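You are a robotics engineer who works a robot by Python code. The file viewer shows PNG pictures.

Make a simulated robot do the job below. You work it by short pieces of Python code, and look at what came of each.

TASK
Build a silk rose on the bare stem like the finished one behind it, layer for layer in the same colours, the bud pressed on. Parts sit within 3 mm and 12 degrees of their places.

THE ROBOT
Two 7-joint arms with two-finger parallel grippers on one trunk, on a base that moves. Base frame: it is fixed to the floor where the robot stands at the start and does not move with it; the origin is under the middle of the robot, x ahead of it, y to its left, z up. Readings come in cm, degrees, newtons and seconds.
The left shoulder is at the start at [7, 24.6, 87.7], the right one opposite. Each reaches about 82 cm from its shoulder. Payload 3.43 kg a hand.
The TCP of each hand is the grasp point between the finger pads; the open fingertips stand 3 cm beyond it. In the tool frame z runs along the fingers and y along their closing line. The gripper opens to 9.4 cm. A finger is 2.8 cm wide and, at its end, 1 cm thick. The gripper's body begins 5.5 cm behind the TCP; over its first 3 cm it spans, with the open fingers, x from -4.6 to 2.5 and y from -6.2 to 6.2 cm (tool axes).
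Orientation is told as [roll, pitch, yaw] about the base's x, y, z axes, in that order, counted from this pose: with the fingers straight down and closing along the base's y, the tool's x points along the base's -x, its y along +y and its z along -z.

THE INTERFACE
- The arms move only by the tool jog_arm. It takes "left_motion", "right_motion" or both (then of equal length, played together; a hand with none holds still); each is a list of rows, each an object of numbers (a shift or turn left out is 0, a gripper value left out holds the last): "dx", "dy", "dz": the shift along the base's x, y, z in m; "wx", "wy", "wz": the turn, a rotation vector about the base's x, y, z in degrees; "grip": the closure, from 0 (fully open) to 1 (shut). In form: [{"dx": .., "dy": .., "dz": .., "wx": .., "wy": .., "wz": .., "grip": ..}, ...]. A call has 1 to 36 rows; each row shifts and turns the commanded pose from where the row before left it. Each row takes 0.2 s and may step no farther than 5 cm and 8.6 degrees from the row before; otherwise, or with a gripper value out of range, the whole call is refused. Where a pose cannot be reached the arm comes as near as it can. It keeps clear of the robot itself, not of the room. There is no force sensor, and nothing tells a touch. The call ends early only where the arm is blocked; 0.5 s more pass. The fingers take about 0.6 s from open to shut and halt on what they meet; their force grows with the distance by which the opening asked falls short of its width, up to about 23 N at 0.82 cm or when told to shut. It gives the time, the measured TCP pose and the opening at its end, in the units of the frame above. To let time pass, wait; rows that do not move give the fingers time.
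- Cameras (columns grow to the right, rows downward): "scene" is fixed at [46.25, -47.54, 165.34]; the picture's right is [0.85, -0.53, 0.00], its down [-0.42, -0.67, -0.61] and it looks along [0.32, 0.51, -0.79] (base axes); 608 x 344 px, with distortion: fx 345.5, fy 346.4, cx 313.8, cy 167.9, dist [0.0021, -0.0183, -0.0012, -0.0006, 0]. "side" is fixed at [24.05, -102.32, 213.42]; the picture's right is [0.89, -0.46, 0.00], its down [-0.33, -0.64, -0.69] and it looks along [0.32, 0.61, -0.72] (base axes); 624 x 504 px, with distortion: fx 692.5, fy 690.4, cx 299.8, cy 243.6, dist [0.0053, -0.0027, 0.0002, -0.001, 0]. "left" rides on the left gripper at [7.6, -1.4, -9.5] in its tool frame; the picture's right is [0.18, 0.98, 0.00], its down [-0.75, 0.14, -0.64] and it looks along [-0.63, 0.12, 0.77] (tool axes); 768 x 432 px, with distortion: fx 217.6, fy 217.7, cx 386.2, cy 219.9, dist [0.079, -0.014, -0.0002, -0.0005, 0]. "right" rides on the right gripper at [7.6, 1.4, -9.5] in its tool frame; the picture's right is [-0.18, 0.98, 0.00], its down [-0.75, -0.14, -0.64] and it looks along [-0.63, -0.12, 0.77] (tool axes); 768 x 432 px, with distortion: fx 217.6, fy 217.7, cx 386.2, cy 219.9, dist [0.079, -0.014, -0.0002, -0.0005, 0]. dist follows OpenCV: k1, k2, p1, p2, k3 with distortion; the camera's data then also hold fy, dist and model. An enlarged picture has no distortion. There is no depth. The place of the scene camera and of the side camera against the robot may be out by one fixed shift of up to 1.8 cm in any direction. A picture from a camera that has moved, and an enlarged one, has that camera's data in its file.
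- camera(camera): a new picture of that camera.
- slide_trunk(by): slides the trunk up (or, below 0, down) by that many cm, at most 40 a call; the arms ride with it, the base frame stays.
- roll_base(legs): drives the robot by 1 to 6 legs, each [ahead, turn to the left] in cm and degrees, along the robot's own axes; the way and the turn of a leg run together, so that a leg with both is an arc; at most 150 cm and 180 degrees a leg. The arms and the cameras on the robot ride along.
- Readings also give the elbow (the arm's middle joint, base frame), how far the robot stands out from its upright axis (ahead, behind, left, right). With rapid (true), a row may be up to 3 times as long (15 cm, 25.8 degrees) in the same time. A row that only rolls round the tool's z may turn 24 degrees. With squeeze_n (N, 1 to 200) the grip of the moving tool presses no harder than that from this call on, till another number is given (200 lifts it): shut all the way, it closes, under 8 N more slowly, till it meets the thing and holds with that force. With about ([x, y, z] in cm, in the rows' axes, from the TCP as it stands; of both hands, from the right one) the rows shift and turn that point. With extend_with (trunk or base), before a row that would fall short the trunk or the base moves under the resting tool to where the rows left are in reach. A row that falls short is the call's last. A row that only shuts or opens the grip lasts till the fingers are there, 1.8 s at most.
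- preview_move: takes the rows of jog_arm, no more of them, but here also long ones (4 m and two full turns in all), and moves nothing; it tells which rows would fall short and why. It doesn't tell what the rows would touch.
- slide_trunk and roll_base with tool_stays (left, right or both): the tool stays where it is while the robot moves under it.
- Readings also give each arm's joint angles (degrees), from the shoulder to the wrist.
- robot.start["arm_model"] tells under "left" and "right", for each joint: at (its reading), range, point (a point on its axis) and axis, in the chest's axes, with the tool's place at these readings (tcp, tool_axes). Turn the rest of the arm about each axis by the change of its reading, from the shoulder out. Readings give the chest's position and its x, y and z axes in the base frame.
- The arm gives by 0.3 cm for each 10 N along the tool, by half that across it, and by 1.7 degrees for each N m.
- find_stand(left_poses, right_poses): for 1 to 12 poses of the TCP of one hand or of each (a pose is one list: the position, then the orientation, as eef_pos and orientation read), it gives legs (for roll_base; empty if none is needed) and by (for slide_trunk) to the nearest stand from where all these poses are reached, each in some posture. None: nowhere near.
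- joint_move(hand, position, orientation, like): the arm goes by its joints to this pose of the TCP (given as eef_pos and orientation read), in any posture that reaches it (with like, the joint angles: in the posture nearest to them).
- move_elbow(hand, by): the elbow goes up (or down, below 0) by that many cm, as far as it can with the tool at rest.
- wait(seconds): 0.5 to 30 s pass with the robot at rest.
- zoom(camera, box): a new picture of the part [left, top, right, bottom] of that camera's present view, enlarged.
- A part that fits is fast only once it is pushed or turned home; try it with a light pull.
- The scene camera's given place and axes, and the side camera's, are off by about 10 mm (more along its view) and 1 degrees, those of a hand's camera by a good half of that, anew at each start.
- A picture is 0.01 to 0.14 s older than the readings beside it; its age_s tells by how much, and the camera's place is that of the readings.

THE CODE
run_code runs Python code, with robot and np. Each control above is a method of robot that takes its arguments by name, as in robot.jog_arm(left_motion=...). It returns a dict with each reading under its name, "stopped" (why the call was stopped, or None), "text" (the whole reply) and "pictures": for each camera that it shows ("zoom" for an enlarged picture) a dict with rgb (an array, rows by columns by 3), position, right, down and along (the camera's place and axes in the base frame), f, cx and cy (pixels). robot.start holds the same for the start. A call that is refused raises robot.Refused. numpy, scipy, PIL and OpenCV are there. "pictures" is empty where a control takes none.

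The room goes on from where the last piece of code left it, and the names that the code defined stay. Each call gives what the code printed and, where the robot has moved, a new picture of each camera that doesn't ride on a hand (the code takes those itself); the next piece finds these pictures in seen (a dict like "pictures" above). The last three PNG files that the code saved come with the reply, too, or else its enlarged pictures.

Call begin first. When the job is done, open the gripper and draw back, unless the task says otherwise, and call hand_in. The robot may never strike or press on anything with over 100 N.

Request:
begin()

```text
The code runs in /workdir/runs/start0.
time: 0.0
left_eef_pos: [49.46, 30.49, 112.13]
left_orientation: [0.0, -0.1, 0.0]
left_finger_gap: 9.39
left_joint angles: [156.4, 4.9, -2.7, 38.7, 67.7, -161.1, 65.3]
left_elbow: [21.28, 27.3, 113.12]
right_eef_pos: [38.83, -17.33, 105.47]
right_orientation: [0.0, 0.1, 0.1]
right_finger_gap: 9.39
right_joint angles: [169.6, 29.1, 47.4, 88.2, 20.5, -132.5, 89.0]
right_elbow: [14.07, -36.72, 113.17]
trunk travel left (down, up): [-45.7, 38.3]
robot x, y, heading: [0.08, -0.27, 0.1]
stands out: [55.2, 27.2, 36.7, 44.8]
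chest position: [-0.04, -0.01, 87.86]
chest axes: [[1.0, 0.0, -0.0001], [0.0, 1.0, 0.0], [0.0001, 0.0, 1.0]]
at 0 s; pictures: scene, side
```

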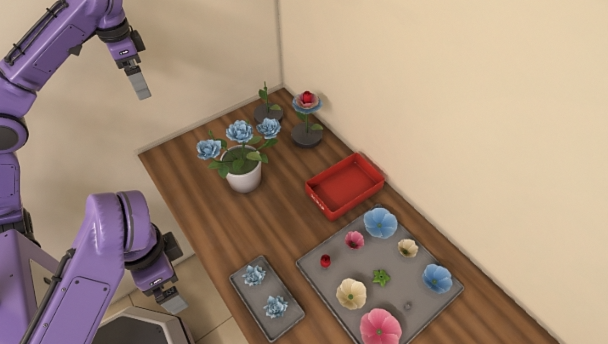

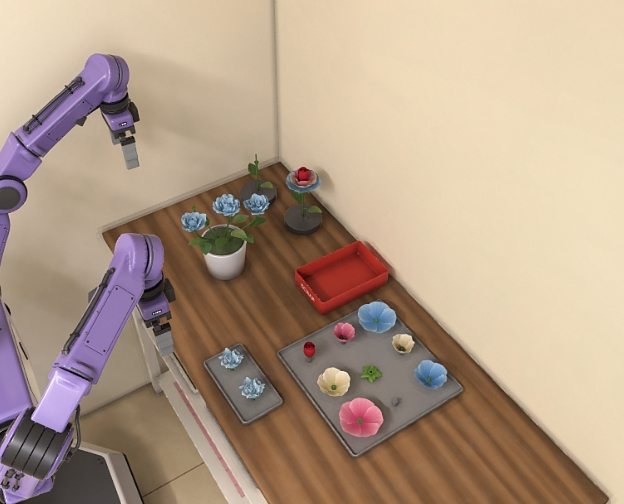

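```python
print(robot.start.keys())
print(robot.start['arm_model'])
for k,v in robot.start['pictures'].items(): print(k,{a:b for a,b in v.items() if a!='rgb'})
r=robot.zoom(camera='side',box=[230,140,340,240])
r=robot.zoom(camera='side',box=[270,290,470,460])
r=robot.zoom(camera='scene',box=[240,70,340,155])
print(r['text'])
print({a:b for a,b in r['pictures']['zoom'].items() if a!='rgb'}, r['pictures']['zoom']['rgb'].shape)
```

```text
dict_keys(['stopped', 'text', 'time', 'left_eef_pos', 'left_orientation', 'left_finger_gap', 'left_joint angles', 'left_elbow', 'right_eef_pos', 'right_orientation', 'right_finger_gap', 'right_joint angles', 'right_elbow', 'trunk travel left (down, up)', 'robot x, y, heading', 'stands out', 'chest position', 'chest axes', 'pictures', 'arm_model'])
{'left': {'at': [156.44, 4.86, -2.7, 38.68, 67.71, -161.05, 65.31], 'range': [[-66.0, 170.0], [-23.0, 147.0], [-147.0, 147.0], [2.0, 144.0], [-164.0, 164.0], [-164.0, 164.0], [-172.0, 172.0]], 'point': [[6.99, 17.71, 0.01], [6.99, 24.63, 0.01], [10.45, 25.36, 7.94], [21.23, 27.22, 25.26], [29.29, 28.29, 32.82], [49.35, 30.46, 43.32], [49.36, 30.47, 37.82]], 'axis': [[0.0, -1.0, 0.0], [-0.9167, 0.0, 0.3995], [-0.3981, -0.0848, -0.9134], [-0.077, 0.9953, -0.0589], [-0.882, -0.0955, -0.4614], [-0.7883, -0.3615, 0.4978], [-0.0026, -0.0008, 1.0]], 'slides': [False, False, False, False, False, False, False], 'tcp': [49.4, 30.48, 24.32], 'tool_axes': [[-1.0, 0.0007, -0.0026], [0.0007, 1.0, 0.0008], [0.0026, 0.0008, -1.0]]}, 'right': {'at': [169.6, 29.09, 47.44, 88.16, 20.47, -132.46, 89.05], 'range': [[-66.0, 170.0], [-23.0, 147.0], [-147.0, 147.0], [2.0, 144.0], [-164.0, 164.0], [-164.0, 164.0], [-172.0, 172.0]], 'point': [[6.99, -17.71, 0.01], [6.99, -24.63, 0.01], [8.36, -28.85, 7.47], [13.72, -36.8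, 25.58], [21.98, -31.58, 30.86], [38.69, -17.3, 36.72], [38.69, -17.3, 31.22]], 'axis': [[0.0, -1.0, 0.0], [0.9836, 0.0, -0.1804], [0.1577, -0.4861, 0.8595], [-0.6651, 0.5911, 0.4563], [0.7346, 0.6277, 0.2576], [0.8664, -0.0121, -0.4993], [0.001, 0.0013, -1.0]], 'slides': [False, False, False, False, False, False, False], 'tcp': [38.71, -17.28, 17.72], 'tool_axes': [[-1.0, -0.0019, -0.001], [-0.0019, 1.0, 0.0013], [0.001, 0.0013, -1.0]]}}
scene {'position': array([ 46.25, -47.54, 165.34]), 'right': array([ 0.8468, -0.5319,  0.    ]), 'down': array([-0.4228, -0.6731, -0.6068]), 'along': array([ 0.3228,  0.5138, -0.7949]), 'f': 345.5, 'cx': 313.8, 'cy': 167.9, 'fy': 346.4, 'dist': array([ 0.0021, -0.0183, -0.0012, -0.0006,  0.    ]), 'model': 'radial', 'age_s': 0.104}
right {'position': array([ 31.16, -15.84, 114.96]), 'right': array([0.1827, 0.9832, 0.0015]), 'down': array([ 0.7536, -0.1411,  0.642 ]), 'along': array([ 0.6315, -0.1162, -0.7667]), 'f': 217.6, 'cx': 386.2, 'cy': 219.9, 'fy': 217.7, 'dist': array([ 0.079 , -0.014 , -0.0002, -0.0005,  0.    ]), 'model': 'radial', 'age_s': 0.049}
left {'position': array([ 41.84,  29.03, 121.5 ]), 'right': array([-1.828e-01,  9.831e-01, -1.000e-04]), 'down': array([0.752 , 0.1399, 0.6442]), 'along': array([ 0.6333,  0.1176, -0.7648]), 'f': 217.6, 'cx': 386.2, 'cy': 219.9, 'fy': 217.7, 'dist': array([ 0.079 , -0.014 , -0.0002, -0.0005,  0.    ]), 'model': 'radial', 'age_s': 0.039}
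side {'position': array([  24.05, -102.32,  213.42]), 'right': array([ 0.887 , -0.4617,  0.    ]), 'down': array([-0.3337, -0.6412, -0.691 ]), 'along': array([ 0.319 ,  0.6129, -0.7229]), 'f': 692.5, 'cx': 299.8, 'cy': 243.6, 'fy': 690.4, 'dist': array([ 0.0053, -0.0027,  0.0002, -0.001 ,  0.    ]), 'model': 'radial', 'age_s': 0.104}
4.08 times; it has an f, cx and cy of its own
{'position': array([ 46.25, -47.54, 165.34]), 'right': array([ 0.8468, -0.5319,  0.    ]), 'down': array([-0.4228, -0.6731, -0.6068]), 'along': array([ 0.3228,  0.5138, -0.7949]), 'f': 1409.4, 'cx': 400.9, 'cy': 397.9, 'age_s': 0.104} (346, 608, 3)
at 0 s; pictures: 002_zoom.png, 003_zoom.png, 004_zoom.png
```

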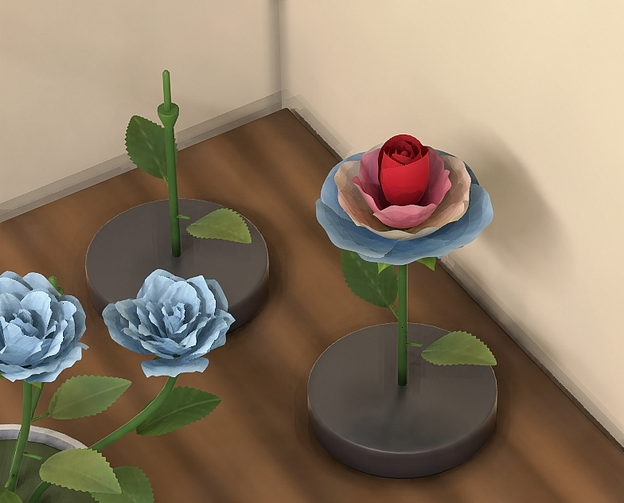

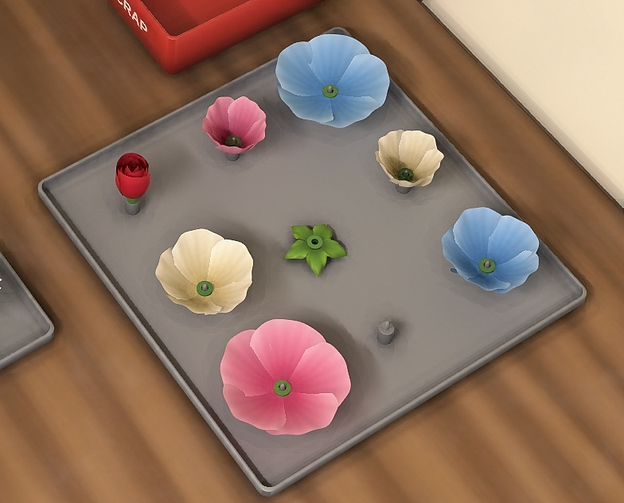

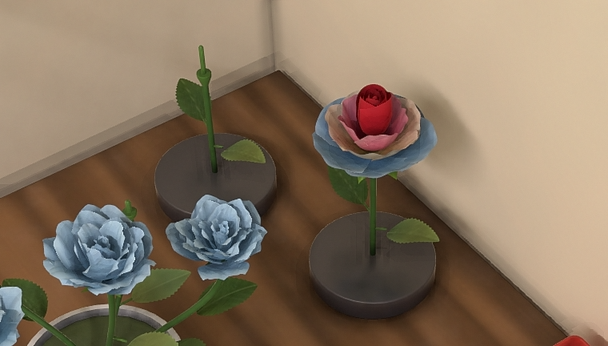

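```python
import cv2, os
from PIL import Image
from scipy.spatial.transform import Rotation as Rot
np.set_printoptions(precision=2,suppress=True)
def ray(p,u,v):
    fy=p.get('fy',p['f'])
    if 'dist' in p:
        K=np.array([[p['f'],0,p['cx']],[0,fy,p['cy']],[0,0,1]])
        x,y=cv2.undistortPointsIter(np.array([[[u,v]]],float),K,np.array(p['dist'],float),None,None,(3,100,1e-9))[0,0]
    else:
        x,y=(u-p['cx'])/p['f'],(v-p['cy'])/fy
    d=x*np.array(p['right'])+y*np.array(p['down'])+np.array(p['along'])
    return np.array(p['position'],float),d/np.linalg.norm(d)
def proj(p,X):
    d=np.array(X,float)-p['position']
    x,y,z=d@p['right'],d@p['down'],d@p['along']
    x/=z;y/=z
    if 'dist' in p:
        k1,k2,p1,p2,k3=p['dist'];r2=x*x+y*y;s=1+k1*r2+k2*r2*r2
        x,y=x*s+2*p1*x*y+p2*(r2+2*x*x),y*s+p1*(r2+2*y*y)+2*p2*x*y
    return np.array([p['f']*x+p['cx'],p.get('fy',p['f'])*y+p['cy']])
def tri(rs):
    A=np.zeros((3,3));b=np.zeros(3)
    for o,d in rs:
        M=np.eye(3)-np.outer(d,d);A+=M;b+=M@o
    X=np.linalg.solve(A,b)
    return X,[round(float(np.linalg.norm(np.cross(X-o,d))),2) for o,d in rs]
def onz(p,u,v,z):
    o,d=ray(p,u,v);return o+d*(z-o[2])/d[2]
def save(img,name): Image.fromarray(img).save(name)
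S=robot.start['pictures']
pts={'bare tip':((256.5,154),(265,81)),'bare base':((258,191),(268,112)),'model base':((302.5,216.5),(307,133)),'bud model':((303,170),(307,93)),
'tray bud':((309,345),(326,258)),'calyx':((371.5,372.5),(381,277)),'bigblue':((377,320),(380,226)),'bigpink':((360,421),(381,331)),'peg':((396,399),(408,304)),'traycorner':((278,353),(296,263)),'tablecorner':((103,232),(138,153)),'tablecorner2':((281,162),(283,87))}
for k,(a,b) in pts.items(): print(k,tri([ray(S['side'],*a),ray(S['scene'],*b)]))
save(S['left']['rgb'],'l.png');save(S['right']['rgb'],'r.png')
z=robot.zoom(camera='side',box=[265,155,345,220])['pictures']['zoom'];save(z['rgb'],'z.png')
```

```text
bare tip (array([ 41.07, -61.19, 177.21]), [0.48, 0.48])
bare base (array([77.75, 27.8 , 88.23]), [1.27, 1.27])
model base (array([96.74, 36.91, 60.92]), [0.78, 0.78])
bud model (array([107.86,  56.3 ,  62.1 ]), [0.25, 0.25])
tray bud (array([ 68.9 , -19.02,  79.72]), [0.86, 0.86])
calyx (array([ 80.25, -29.21,  73.55]), [0.97, 0.97])
bigblue (array([ 89.36, -17.1 ,  74.22]), [0.93, 0.93])
bigpink (array([ 70.7 , -40.05,  76.15]), [0.66, 0.66])
peg (array([ 81.06, -38.56,  74.87]), [0.84, 0.84])
traycorner (array([ 62.52, -14.69,  75.43]), [1.12, 1.12])
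tablecorner (array([37.14, 34.21, 86.38]), [1.19, 1.19])
tablecorner2 (array([ 189.02,  246.21, -103.59]), [1.48, 1.48])
at 0 s; pictures: l.png, r.png, z.png
```

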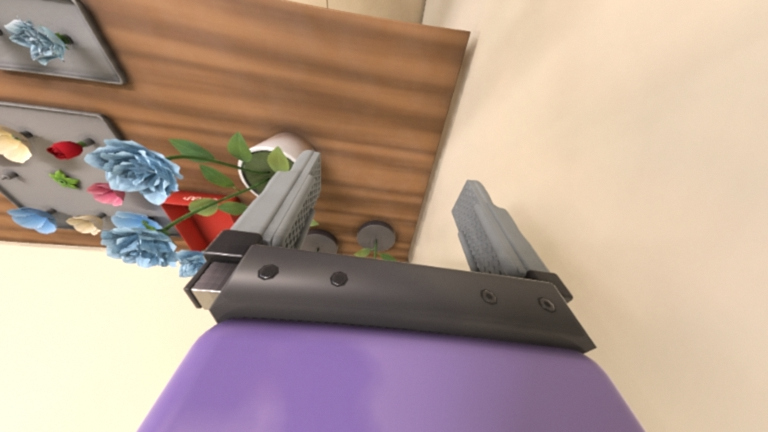

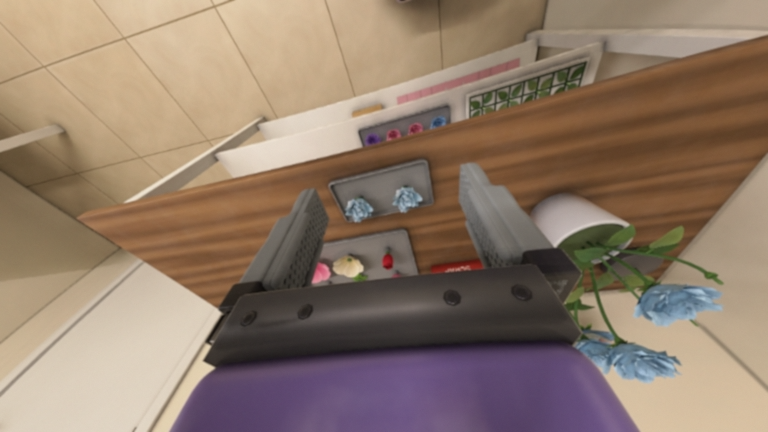

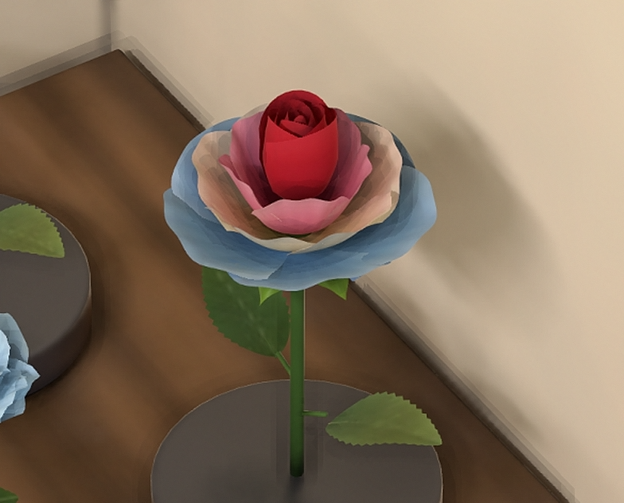

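```python
pts={'bare base':{'side':(258,191),'scene':(268,112),'left':(376,234)},
'tablecorner':{'side':(103,232),'scene':(138,153),'left':(470,32)},
'traycorner':{'side':(278,353),'scene':(296,263),'left':(101,114),'right':(407,229)},
'tray bud':{'side':(309,349),'scene':(326,261),'left':(64,150),'right':(388,261)},
'smalltraycorner':{'side':(237,343),'scene':(262,255),'left':(124,84),'right':(433,203)},
'flowerL':{'side':(194,220),'scene':(208,149),'left':(135,168),'right':(680,303)},
'flowerM':{'side':(226,204),'scene':(239,131),'left':(135,243),'right':(640,361)},
}
for k,d in pts.items(): print(k,tri([ray(S[c],*uv) for c,uv in d.items()]))
for k,uv in {'bare':(258,191),'model':(302.5,216.5),'corner':(281,162),'pot':(226,266),'wallpt':(460,355),'wallpt2':(606,499),'front':(265,500)}.items(): print(k,onz(S['side'],*uv,76),onz(S['side'],*uv,74))
z=robot.zoom(camera='left',box=[280,170,440,270])['pictures']['zoom'];save(z['rgb'],'z.png')
z=robot.zoom(camera='right',box=[330,50,610,160])['pictures']['zoom'];save(z['rgb'],'z2.png')
```

```text
bare base (array([80.03, 33.64, 82.19]), [1.31, 1.3, 0.51])
tablecorner (array([38.16, 40.45, 80.51]), [1.27, 2.08, 2.13])
traycorner (array([ 62.24, -16.64,  79.58]), [0.99, 1.69, 0.76, 1.2])
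tray bud (array([ 67.86, -21.58,  83.43]), [0.79, 1.46, 0.8, 1.01])
smalltraycorner (array([ 55.7 , -10.34,  80.19]), [0.97, 1.66, 1.36, 1.66])
flowerL (array([ 54.81,   8.86, 103.37]), [0.13, 1.98, 0.77, 1.88])
flowerM (array([ 62.3 ,   7.46, 105.9 ]), [0.14, 1.92, 0.64, 2.1])
bare [83.69 39.07 76.  ] [84.56 41.12 74.  ]
model [90.32 23.35 76.  ] [91.29 25.18 74.  ]
corner [95.71 47.95 76.  ] [96.75 50.14 74.  ]
pot [63.45 15.92 76.  ] [64.02 17.64 74.  ]
wallpt [101.53 -36.01  76.  ] [102.65 -35.05  74.  ]
wallpt2 [106.63 -78.19  76.  ] [107.83 -77.84  74.  ]
front [ 45.21 -46.45  76.  ] [ 45.52 -45.64  74.  ]
at 0 s; pictures: z.png, z2.png
```

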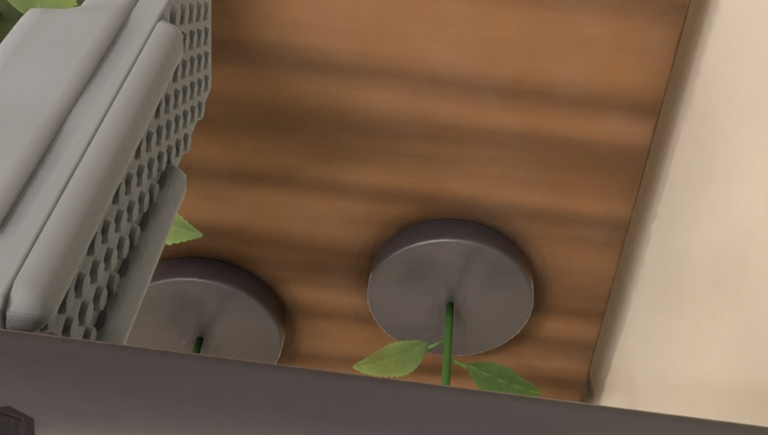

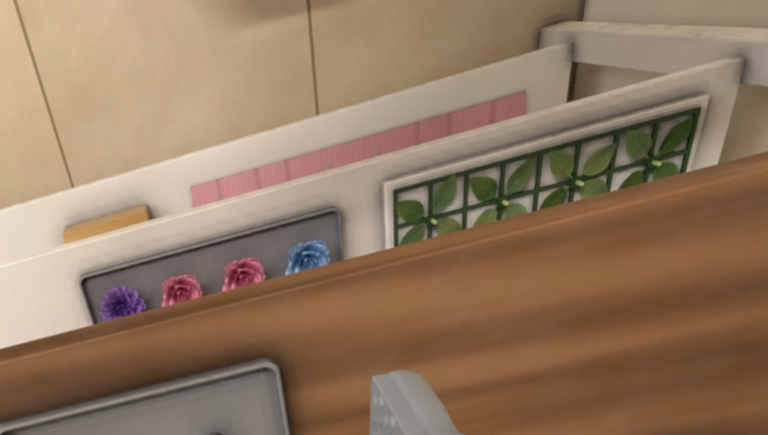

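```python
R0=np.diag([-1.,1,-1])
def Rof(o): return Rot.from_euler('xyz',o,degrees=True).as_matrix()@R0
def Oof(R): return Rot.from_matrix(R@R0.T).as_euler('xyz',degrees=True)
last=robot.start
def upd(r):
    global last
    if 'left_eef_pos' in r: last=r
    return r
def pose(h,r=None):
    r=r or last
    return np.array(r[h+'_eef_pos'],float),Rof(r[h+'_orientation'])
def rows_to(p0,Ra,p1,Rb,step=4.0,ang=7.5,nmin=1):
    d=np.array(p1,float)-p0; w=Rot.from_matrix(Rb@Ra.T).as_rotvec(degrees=True)
    n=int(max(nmin,np.ceil(np.linalg.norm(d)/step),np.ceil(np.linalg.norm(w)/ang)))
    return [dict(dx=d[0]/n/100,dy=d[1]/n/100,dz=d[2]/n/100,wx=w[0]/n,wy=w[1]/n,wz=w[2]/n) for _ in range(n)]
def st(r=None):
    r=r or last
    for h in ('left','right'): print(h,r[h+'_eef_pos'],r[h+'_orientation'],'gap',r[h+'_finger_gap'],'J',r[h+'_joint angles'],'elb',r[h+'_elbow'])
    print('t',r['time'],'base',r['robot x, y, heading'],'out',r['stands out'],'chest',r['chest position'],'stopped',r['stopped'])
def prev(h,p,o):
    p0,Ra=pose(h); Rb=Rof(o) if np.ndim(o)==1 else o
    return robot.preview_move(**{h+'_motion':rows_to(p0,Ra,p,Rb)})['text']
print(prev('right',[65,-30,105],[0,0,0]))
print(prev('left',[62,32,112],[0,-30,0]))
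print(robot.find_stand(left_poses=[[80,34,100,0,0,0]])['text'])
print(robot.find_stand(left_poses=[[80,34,100,0,-45,0]])['text'])
print(robot.find_stand(right_poses=[[86,-20,86,0,0,0]])['text'])
print(robot.find_stand(left_poses=[[86,-20,86,0,0,0]])['text'])
print(robot.find_stand(right_poses=[[80,34,100,0,0,0]])['text'])
```

```text
right hand would fall short: row 6, 7, 8 (row 6: joint 6 at its end (1 is at the shoulder); short by 0.5 cm and 0.0 degrees; the last pose is in reach with the trunk moved by 15.0 cm; with extend_with the robot looks for a place from which the rows are in reach)
every row is in reach
legs: [[0.0, 26.6], [16.77, 0.0], [0.0, -56.6]]
by: 20.0
legs: [[15.0, 0.0]]
by: 10.0
legs: [[0.0, -26.6], [16.77, 0.0], [0.0, 86.6]]
by: 0.0
legs: [[0.0, -26.6], [16.77, 0.0], [0.0, -33.4]]
by: 10.0
legs: [[15.0, 0.0], [0.0, 90.0]]
by: 20.0
at 0 s; pictures: scene, side
```

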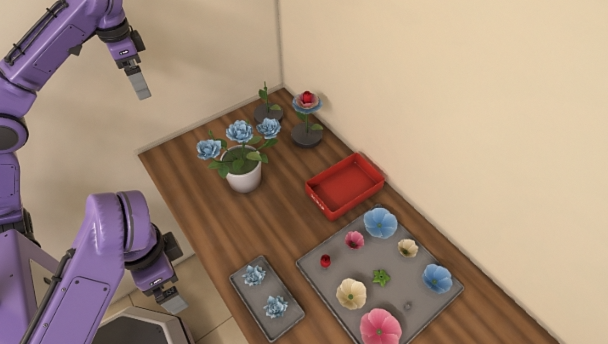

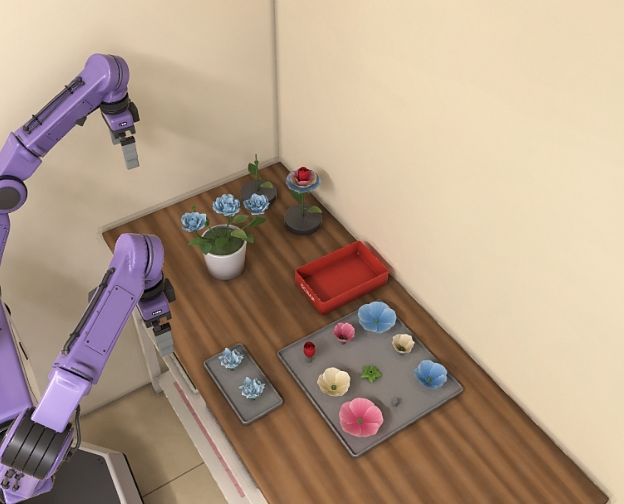

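```python
def go(h,p=None,o=None,step=4.0,ang=7.5,nmin=1,grip=None,quiet=False,**kw):
    p0,Ra=pose(h)
    p=p0 if p is None else np.array(p,float)
    Rb=Ra if o is None else (Rof(o) if np.ndim(o)==1 else o)
    rows=rows_to(p0,Ra,p,Rb,step,ang,nmin)
    if grip is not None: rows[0]['grip']=grip
    for i in range(0,len(rows),36):
        r=upd(robot.jog_arm(**{h+'_motion':rows[i:i+36]},**kw))
        if r['stopped']: print('STOPPED',r['stopped']);break
    if not quiet: print(h,r[h+'_eef_pos'],r[h+'_orientation'],'gap',r[h+'_finger_gap'],'J',r[h+'_joint angles'],'elb',r[h+'_elbow'])
    return r
PIC={}
def cam(c,name,rot=True,show=True):
    r=robot.camera(camera=c);p=r['pictures'][c];p['last']={k:v for k,v in last.items() if k not in('pictures','text','arm_model')};PIC[name]=p
    if show: save(p['rgb'],name+'.png')
    return p
def zoom(c,box,name,show=True):
    r=robot.zoom(camera=c,box=[float(b) for b in box]);p=r['pictures']['zoom'];p['last']={k:v for k,v in last.items() if k not in('pictures','text','arm_model')};p['cam']=c;PIC[name]=p
    if show: save(p['rgb'],name+'.png')
    return p
r=upd(robot.slide_trunk(by=15));st()
print(prev('left',[62,28,125],[0,-30,0]))
print(prev('right',[65,-30,112],[0,0,0]))
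```

```text
left [49.42, 30.43, 127.09] [0.1, -0.1, -0.1] gap 9.39 J [156.2, 5.0, -2.5, 38.2, 68.5, -162.1, 66.2] elb [21.45, 27.37, 127.95]
right [38.69, -17.17, 120.35] [0.0, 0.1, 0.1] gap 9.39 J [169.5, 29.1, 47.6, 88.0, 20.6, -132.6, 89.2] elb [13.97, -36.66, 128.17]
t 2.3 base [0.08, -0.27, 0.1] out [55.2, 27.2, 36.7, 44.8] chest [-0.05, 0.05, 102.62] stopped None
every row is in reach
right hand would fall short: row 8 (row 8: the arm is stretched; short by 2.9 cm and 0.0 degrees; the last pose is in reach with the trunk moved by 5.0 cm; with extend_with the robot looks for a place from which the rows are in reach)
at 2 s; pictures: scene, side
```

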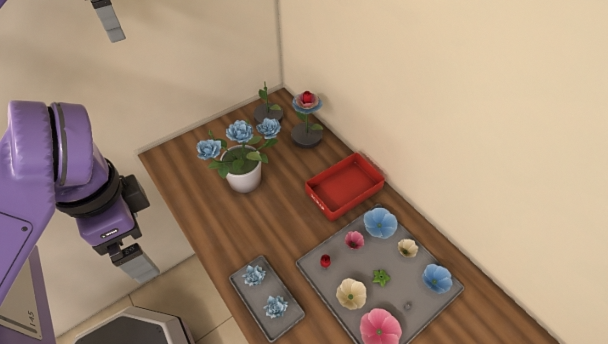

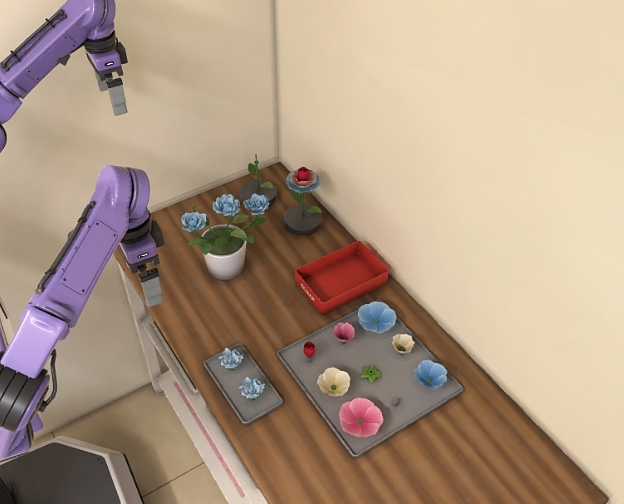

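```python
cam('left','L0',show=False);cam('right','R0',show=False)
go('left',[62,28,125],[0,-30,0])
print(prev('right',[68,-30,110],[0,-20,0]))
go('right',[68,-30,110],[0,-20,0])
cam('left','L1');cam('right','R1');st()
```

```text
left [61.87, 28.26, 125.06] [0.0, -30.0, 0.2] gap 9.39 J [154.6, -0.8, -9.9, 45.4, 37.6, -95.6, 22.4] elb [22.16, 24.68, 127.9]
every row is in reach
right [68.07, -30.02, 109.86] [0.0, -20.0, 0.2] gap 9.39 J [125.8, 25.4, 60.4, 42.5, -31.1, -103.8, 44.9] elb [29.98, -34.8, 117.33]
left [61.92, 28.24, 125.06] [0.0, -30.1, 0.1] gap 9.39 J [154.6, -0.8, -9.9, 45.6, 37.5, -95.2, 22.2] elb [22.14, 24.91, 127.62]
right [68.07, -30.02, 109.86] [0.0, -20.0, 0.2] gap 9.39 J [125.8, 25.4, 60.4, 42.5, -31.1, -103.8, 44.9] elb [29.98, -34.8, 117.33]
t 6.2 base [0.08, -0.27, 0.1] out [70.4, 27.2, 34.3, 41.8] chest [-0.06, 0.06, 102.65] stopped None
at 6 s; pictures: scene, side, L1.png, R1.png
```

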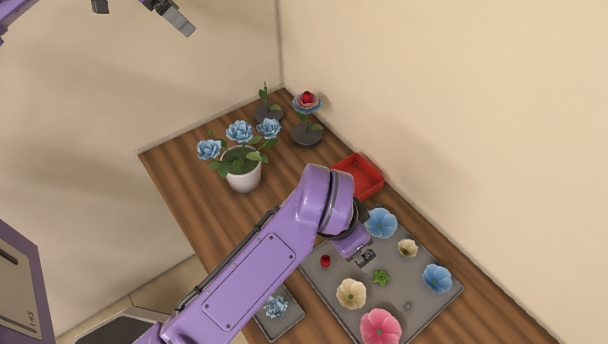

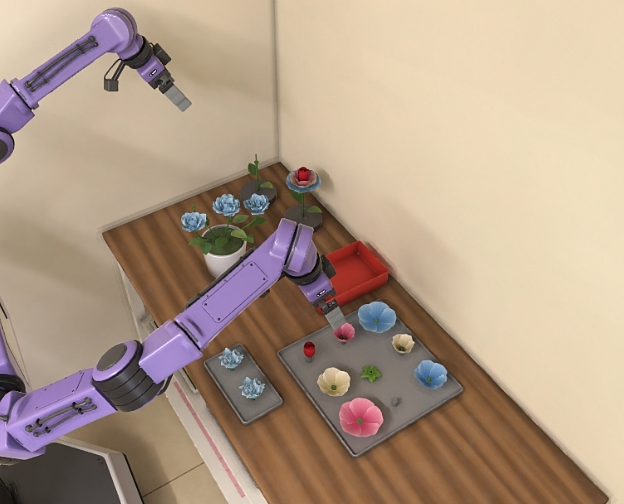

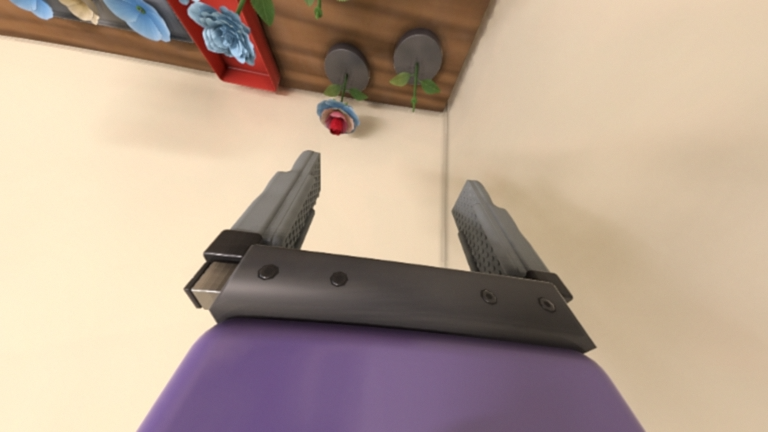

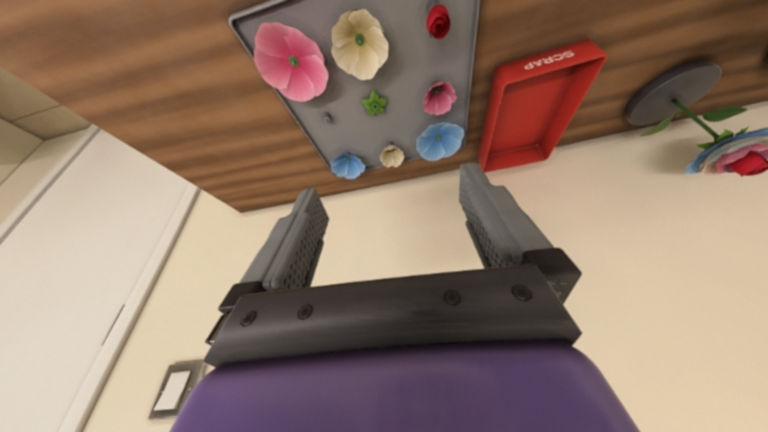

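```python
zoom('left',[300,20,470,140],'L1z');zoom('right',[240,0,490,190],'R1z');zoom('right',[640,90,768,190],'R1m')
```

```text
at 6 s; pictures: L1z.png, R1z.png, R1m.png
```

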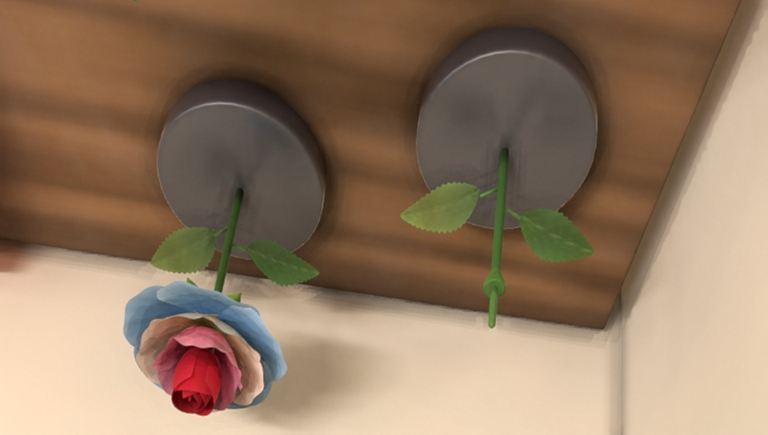

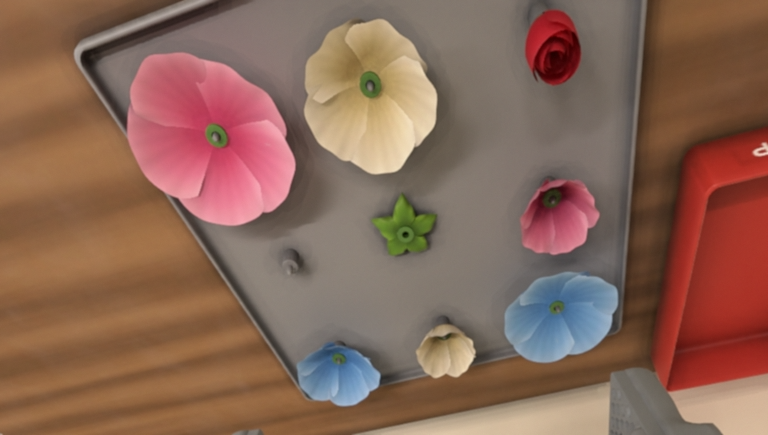

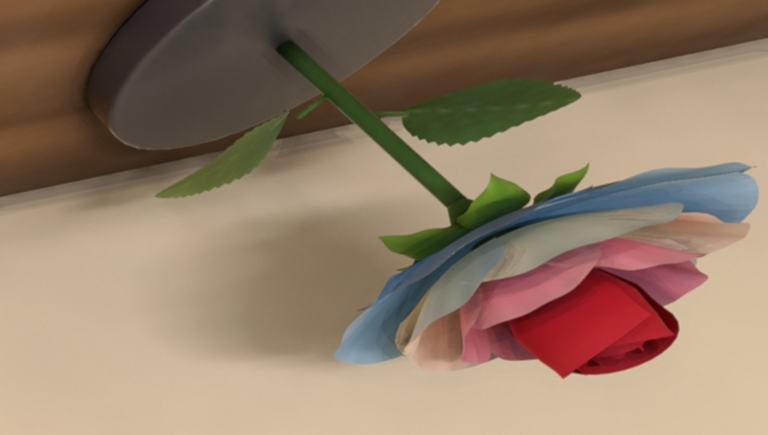

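```python
def flip(p):
    q=dict(p);H,W=p['rgb'].shape[:2]
    q['rgb']=np.ascontiguousarray(p['rgb'][::-1,::-1]);q['right']=-np.array(p['right']);q['down']=-np.array(p['down']);q['cx']=W-1-p['cx'];q['cy']=H-1-p['cy'];q['flipped']=not p.get('flipped',False)
    if 'dist' in p:
        d=np.array(p['dist'],float).copy();d[2:4]*=-1;q['dist']=d
    return q
def look(c,X,name,w=128,show=True,fl=True):
    p=robot.camera(camera=c)['pictures'][c];H,W=p['rgb'].shape[:2]
    u,v=proj(p,X);h=w*H/W
    u=np.clip(u,w/2,W-w/2);v=np.clip(v,h/2,H-h/2)
    q=zoom(c,[u-w/2,v-h/2,u+w/2,v+h/2],name,show=False)
    if fl and c in('left','right'): q=flip(q)
    PIC[name]=q
    if show: save(q['rgb'],name+'.png')
    return q
def full(c,name,show=True):
    q=cam(c,name,show=False);q['cam']=c
    q=flip(q);PIC[name]=q
    if show: save(q['rgb'],name+'.png')
    return q
print(prev('right',[70,-30,98],[0,-15,0]))
go('right',[70,-30,98],[0,-15,0])
look('right',[77,-32,82],'R2c')
full('right','R2')
go('right',[45,-25,108],[0,25,0])
full('right','R3')
```

```text
every row is in reach
right [69.89, -30.17, 98.07] [0.1, -15.2, 0.0] gap 9.39 J [116.2, 26.9, 58.2, 46.0, -35.8, -93.6, 41.7] elb [32.02, -35.54, 113.09]
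right [45.06, -24.99, 108.07] [-0.3, 24.8, -0.1] gap 9.39 J [148.3, 32.0, 40.0, 81.1, 27.7, -146.7, 88.6] elb [22.58, -38.51, 123.28]
at 10 s; pictures: scene, side, R2c.png, R2.png, R3.png
```

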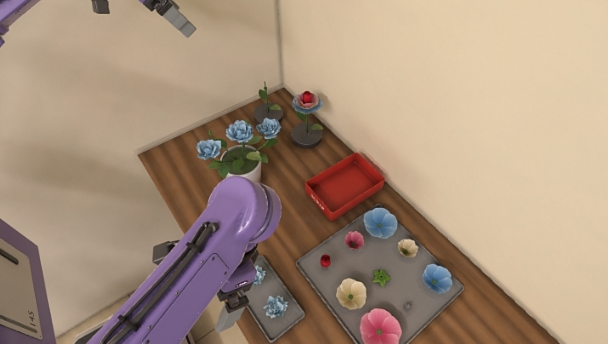

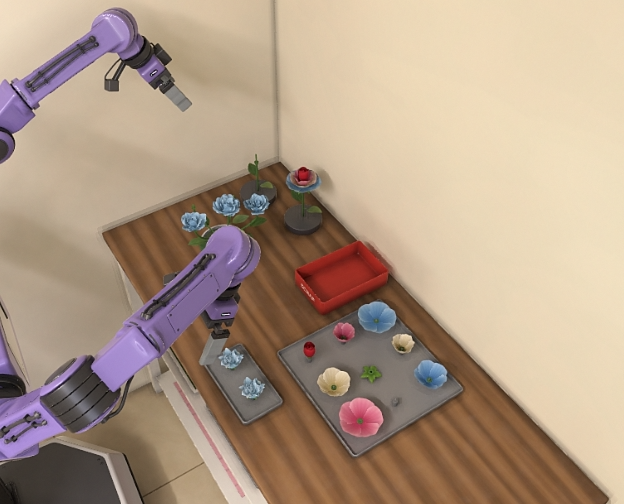

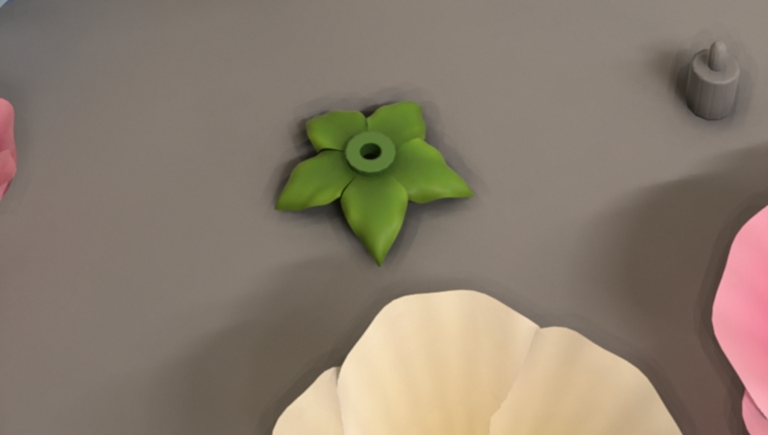

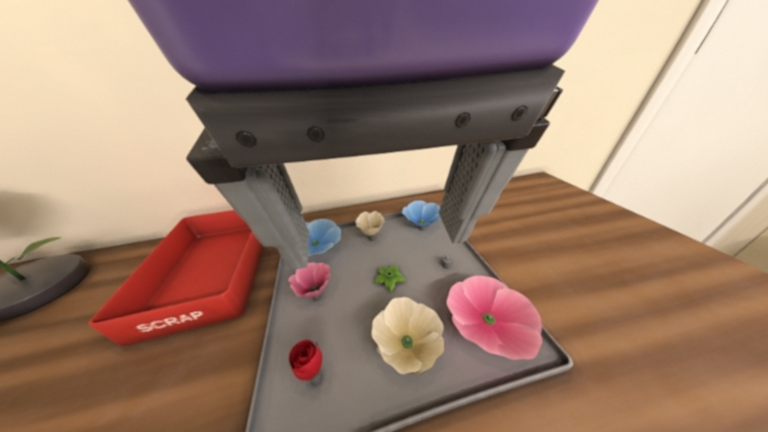

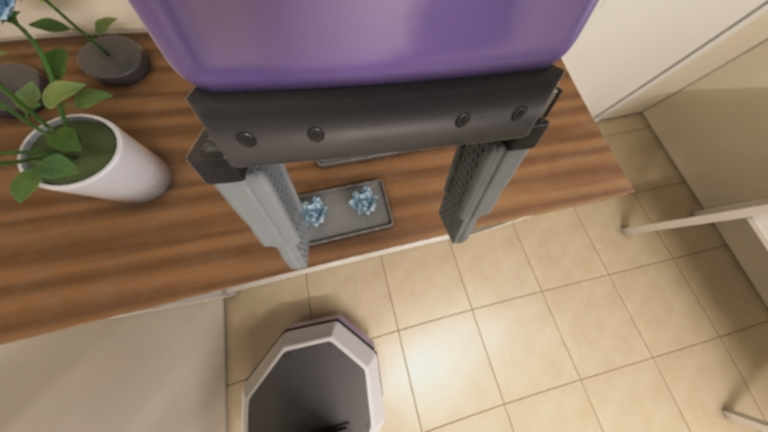

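```python
p=PIC['R3']
for k,uv in {'wallfloor1':(225,300),'wallfloor2':(227,425),'leg':(232,292),'shelf':(447,238),'othertable leg':(627,231),'leg2':(727,412)}.items(): print(k,onz(p,*uv,0))
for k,uv in {'edge1':(0,342),'edge2':(300,270),'edge3':(520,217),'edge4':(633,190)}.items(): print(k,onz(p,*uv,80))
for k,uv in {'b1':(338,314),'b2':(287,325),'b3':(372,340),'b4':(243,383),'b5':(383,400)}.items(): print(k,onz(p,*uv,10),onz(p,*uv,20),onz(p,*uv,30))
# triangulate tray things
A=PIC['R1z'];B=PIC['R2'];C=PIC['R2c']
print('calyx',tri([ray(A,405.5,234.5),ray(C,370.5,151.5)]))
print('peg tip',tri([ray(A,289,268),ray(C,718,43)]))
print('cream',tri([ray(A,371,86),ray(B,407,341)]))
print('bud',tri([ray(A,556,60),ray(B,302,352)]))
print('blue',tri([ray(A,557,308),ray(PIC['R1'] ,421,133)]))
print('model base',tri([ray(PIC['L1z'],240,190),ray(PIC['R1m'],282,43)]))
print('model bud',tri([ray(PIC['L1z'],193,402),ray(PIC['R1m'],630,355)]))
print('bare base',tri([ray(PIC['L1z'],504,150),ray(S['left'],373.7,232.8)]))
```

```text
wallfloor1 [41.23 41.75  0.  ]
wallfloor2 [-6.56 38.85  0.  ]
leg [44.2  38.89  0.  ]
shelf [ 52.45 -72.92   0.  ]
othertable leg [  41.28 -176.25    0.  ]
leg2 [ -45.28 -181.75    0.  ]
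edge1 [42.06 25.37 80.  ]
edge2 [ 44.31 -13.05  80.  ]
edge3 [ 47.46 -55.07  80.  ]
edge4 [ 49.53 -79.41  80.  ]
b1 [ 26.17 -10.04  10.  ] [ 27.62 -11.26  20.  ] [ 29.08 -12.48  30.  ]
b2 [26.2  11.73 10.  ] [27.65  8.53 20.  ] [29.11  5.33 30.  ]
b3 [ 13.24 -23.53  10.  ] [ 15.87 -23.52  20.  ] [ 18.5  -23.51  30.  ]
b4 [ 9.32 28.57 10.  ] [12.31 23.84 20.  ] [15.3  19.11 30.  ]
b5 [ -8.22 -24.74  10.  ] [ -3.64 -24.63  20.  ] [  0.95 -24.51  30.  ]
calyx (array([ 81.21, -32.45,  79.  ]), [0.05, 0.05])
peg tip (array([ 80.07, -40.72,  82.01]), [0.04, 0.04])
cream (array([ 71.38, -32.39,  79.88]), [0.08, 0.08])
bud (array([ 70.75, -22.47,  83.67]), [0.0, 0.0])
blue (array([ 57.68, -28.66, 116.33]), [0.0, 0.0])
model base (array([91.05, 18.88, 79.74]), [0.72, 0.72])
model bud (array([91.05, 18.76, 96.57]), [0.67, 0.67])
bare base (array([88.28, 34.51, 72.9 ]), [0.86, 0.86])
at 10 s; pictures: none, as the robot has not moved
```

```python
from scipy.optimize import least_squares
AM=robot.start['arm_model']
def fk(h,q,allp=False):
    m=AM[h];R=np.eye(3);t=np.zeros(3);P=[]
    for i in range(7):
        a=np.array(m['axis'][i]);p=np.array(m['point'][i])
        P.append(R@p+t)
        Ri=Rot.from_rotvec(a/np.linalg.norm(a)*np.radians(q[i]-m['at'][i])).as_matrix()
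        t=R@(p-Ri@p)+t;R=R@Ri
    T=R@np.array(m['tcp'])+t;Rt=R@np.array(m['tool_axes']).T
    return (T,Rt,np.array(P)) if allp else (T,Rt)
def Rz(a): return Rot.from_euler('z',a,degrees=True).as_matrix()
for h in('left','right'):
    T,Rt=fk(h,last[h+'_joint angles']);print(T+last['chest position'],last[h+'_eef_pos'],Oof(Rt))
def ik(h,X,Rw,stand,q0,w=0.002):
    c=np.array([stand[0],stand[1],stand[3]]);Rb=Rz(stand[2])
    Xl=Rb.T@(np.array(X)-c);Rl=Rb.T@Rw
    rg=np.array(AM[h]['range']);q0=np.clip(q0,rg[:,0]+3.1,rg[:,1]-3.1)
    def f(q):
        T,Rt=fk(h,q);return np.r_[T-Xl,Rot.from_matrix(Rt@Rl.T).as_rotvec()*30,w*(q-q0)]
    s=least_squares(f,q0,bounds=(rg[:,0]+3,rg[:,1]-3),max_nfev=60)
    T,Rt,P=fk(h,s.x,True)
    return s.x,np.linalg.norm(s.fun[:6]),P@Rb.T+c
q0=np.array([110,20,-20,50,40,-130,50.])
tg={'stem':([84,34.5,100],),'stemhi':([84,34.5,108],),'blue':([89,-20,85],),'calyx':([81,-32,81],),'bud':([71,-22,85],)}
for stand in [(11,-10,-45,112),(11,-15,-45,112),(11,-10,-60,112),(11,-15,-60,112),(11,-8,-30,112)]:
  print(stand)
  for pitch in (0,-20):
    out=[]
    for k,(X,) in tg.items():
        yaw=20 if 'stem' in k else -25
        q,e,P=ik('left',X,Rof([0,pitch,yaw]),stand,q0);out.append(f"{k} e={e:.1f} q4={q[3]:.0f} q6={q[5]:.0f}")
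    print('  ',pitch,out)
```

```text
[ 61.9   28.17 124.99] [62.06, 28.15, 125.01] [ -0.05 -30.     0.06]
[ 45.02 -24.94 108.14] [45.06, -24.99, 108.07] [-0.34 24.85 -0.09]
(11, -10, -45, 112)
   0 ['stem e=0.0 q4=42 q6=-93', 'stemhi e=0.0 q4=31 q6=-109', 'blue e=0.0 q4=41 q6=-75', 'calyx e=0.0 q4=44 q6=-69', 'bud e=0.0 q4=98 q6=-41']
   -20 ['stem e=0.0 q4=72 q6=-57', 'stemhi e=0.0 q4=67 q6=-66', 'blue e=0.0 q4=71 q6=-32', 'calyx e=0.0 q4=72 q6=-28', 'bud e=0.0 q4=113 q6=-7']
(11, -15, -45, 112)
   0 ['stem e=0.4 q4=11 q6=-111', 'stemhi e=1.5 q4=11 q6=-120', 'blue e=0.0 q4=51 q6=-69', 'calyx e=0.0 q4=59 q6=-60', 'bud e=0.0 q4=104 q6=-37']
   -20 ['stem e=0.0 q4=61 q6=-63', 'stemhi e=0.0 q4=55 q6=-72', 'blue e=0.0 q4=77 q6=-29', 'calyx e=0.0 q4=81 q6=-21', 'bud e=0.0 q4=119 q6=-3']
(11, -10, -60, 112)
   0 ['stem e=0.0 q4=29 q6=-106', 'stemhi e=1.0 q4=25 q6=-120', 'blue e=0.0 q4=64 q6=-62', 'calyx e=0.0 q4=70 q6=-54', 'bud e=0.0 q4=111 q6=-33']
   -20 ['stem e=0.0 q4=66 q6=-79', 'stemhi e=0.0 q4=60 q6=-76', 'blue e=0.0 q4=85 q6=-24', 'calyx e=0.0 q4=89 q6=-16', 'bud e=0.0 q4=125 q6=1']
(11, -15, -60, 112)
   0 ['stem e=2.7 q4=29 q6=-106', 'stemhi e=4.1 q4=31 q6=-113', 'blue e=0.0 q4=69 q6=-59', 'calyx e=0.0 q4=78 q6=-48', 'bud e=0.0 q4=116 q6=-30']
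   -20 ['stem e=0.0 q4=50 q6=-76', 'stemhi e=0.0 q4=42 q6=-91', 'blue e=0.0 q4=89 q6=-22', 'calyx e=0.0 q4=96 q6=-11', 'bud e=0.0 q4=129 q6=4']
(11, -8, -30, 112)
   0 ['stem e=0.0 q4=42 q6=-92', 'stemhi e=0.0 q4=30 q6=-109', 'blue e=3.8 q4=11 q6=-88', 'calyx e=4.1 q4=11 q6=-83', 'bud e=0.0 q4=76 q6=-55']
   -20 ['stem e=0.0 q4=73 q6=-51', 'stemhi e=0.0 q4=68 q6=-64', 'blue e=0.0 q4=39 q6=-52', 'calyx e=0.0 q4=32 q6=-51', 'bud e=0.0 q4=94 q6=-19']
at 10 s; pictures: none, as the robot has not moved
```

```python
upd(robot.slide_trunk(by=10))
go('right',[42,-25,118],[0,0,0])
go('left',[55,26,132],[0,-15,0])
upd(robot.roll_base(legs=[[0,-42],[14.5,0],[0,-8]]));st()
full('left','L2');full('right','R4')
```

```text
right [42.03, -24.92, 118.03] [0.3, 0.1, -0.1] gap 9.39 J [155.3, 52.0, 53.0, 105.4, -7.8, -123.1, 86.5] elb [16.87, -45.72, 129.82]
left [54.83, 25.98, 132.07] [0.3, -15.1, 0.2] gap 9.39 J [162.8, -3.6, -8.1, 59.3, 41.7, -108.2, 29.6] elb [18.22, 23.28, 139.49]
left [65.86, -35.18, 131.94] [0.2, -14.9, -50.0] gap 9.39 J [162.8, -3.5, -8.0, 59.3, 41.7, -108.2, 29.6] elb [40.51, -8.69, 139.57]
right [18.45, -57.96, 117.88] [0.3, 0.2, -50.2] gap 9.39 J [155.5, 52.0, 52.8, 105.5, -7.7, -123.0, 86.4] elb [-13.82, -52.11, 129.78]
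t 19.4 base [10.66, -9.69, -49.9] out [57.8, 27.2, 32.1, 53.9] chest [10.69, -9.65, 112.59] stopped None
at 19 s; pictures: scene, side, L2.png, R4.png
```

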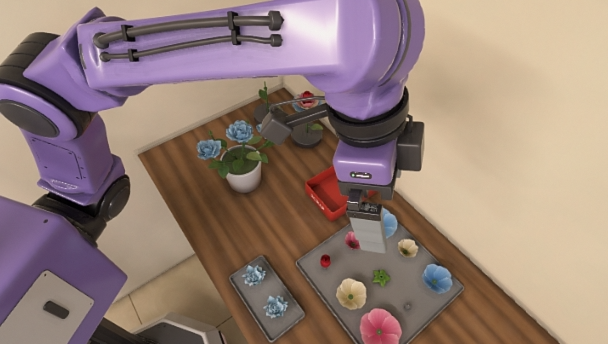

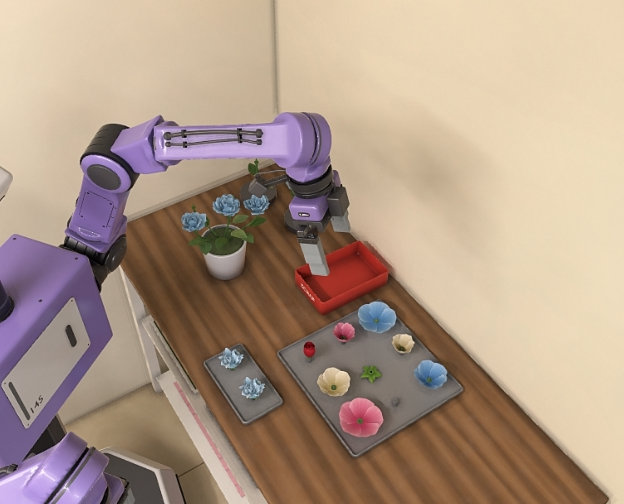

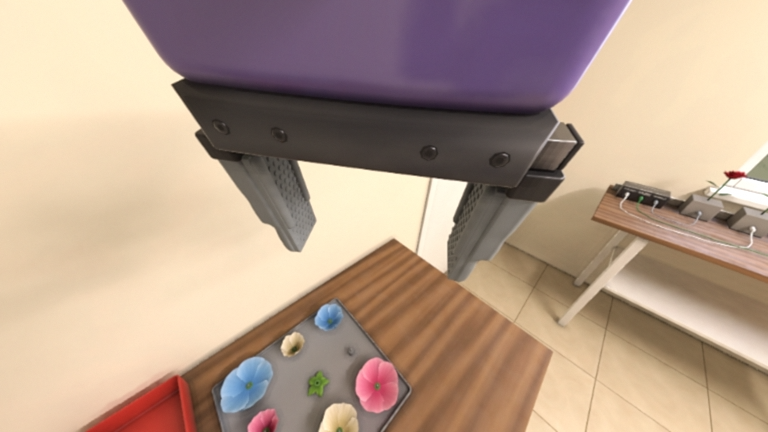

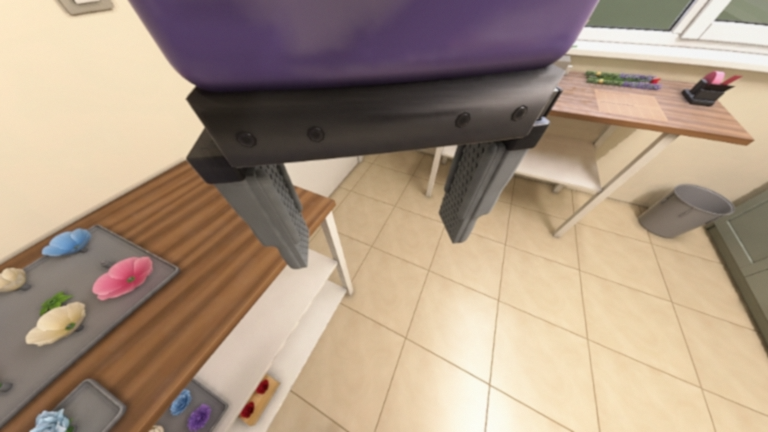

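```python
def safe_go(h,p,o,**kw):
    t=prev(h,p,o)
    if 'every row is in reach' not in t: print('NOT MOVED',p,t);return None
    return go(h,p,o,**kw)
LM={'calyx':[81.2,-32.4,79],'cream':[71.4,-32.4,80],'bud':[70.7,-22.5,82],'peg':[80.1,-40.7,80],
    'blue':onz(PIC['R1z'],557,308,80),'spink':onz(PIC['R1z'],551,198,80),'lpink':onz(PIC['R1z'],217,136,80),'mblue':onz(PIC['R1z'],340,358,80),'scream':onz(PIC['R1z'],440,344,80)}
print(LM)
VIEWS=[]
def survey(h,name,keys):
    full(h,name,show=False)
    for k in keys: look(h,LM[k],name+'_'+k,show=False)
    VIEWS.append(name)
safe_go('left',[76,-27,112],[0,0,-25])
safe_go('left',[79,-27,98],[0,0,-25])
survey('left','A0',LM.keys())
save(PIC['A0']['rgb'],'a.png')
def mosaic(names,fn,cols=3,sc=0.5):
    ims=[cv2.resize(PIC[n]['rgb'] if isinstance(n,str) else n,(int(768*sc),int(432*sc)),interpolation=cv2.INTER_AREA) for n in names]
    while len(ims)%cols: ims.append(np.zeros_like(ims[0]))
    save(np.vstack([np.hstack(ims[i:i+cols]) for i in range(0,len(ims),cols)]),fn)
mosaic(['A0_'+k for k in LM],'m.png')
```

```text
{'calyx': [81.2, -32.4, 79], 'cream': [71.4, -32.4, 80], 'bud': [70.7, -22.5, 82], 'peg': [80.1, -40.7, 80], 'blue': array([ 89.69, -21.21,  80.  ]), 'spink': array([ 80.11, -21.9 ,  80.  ]), 'lpink': array([ 72.03, -42.11,  80.  ]), 'mblue': array([ 90.89, -40.63,  80.  ]), 'scream': array([ 91.33, -31.5 ,  80.  ])}
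left [76.17, -26.73, 112.26] [-0.3, 0.0, -24.7] gap 9.39 J [149.5, 4.3, -19.9, 73.3, 34.0, -91.4, 31.4] elb [47.38, -10.09, 136.22]
left [78.66, -27.09, 97.84] [0.2, 0.2, -25.4] gap 9.39 J [135.1, 6.4, -20.0, 75.9, 30.3, -70.8, 20.2] elb [51.66, -13.56, 131.11]
at 23 s; pictures: scene, side, a.png, m.png
```

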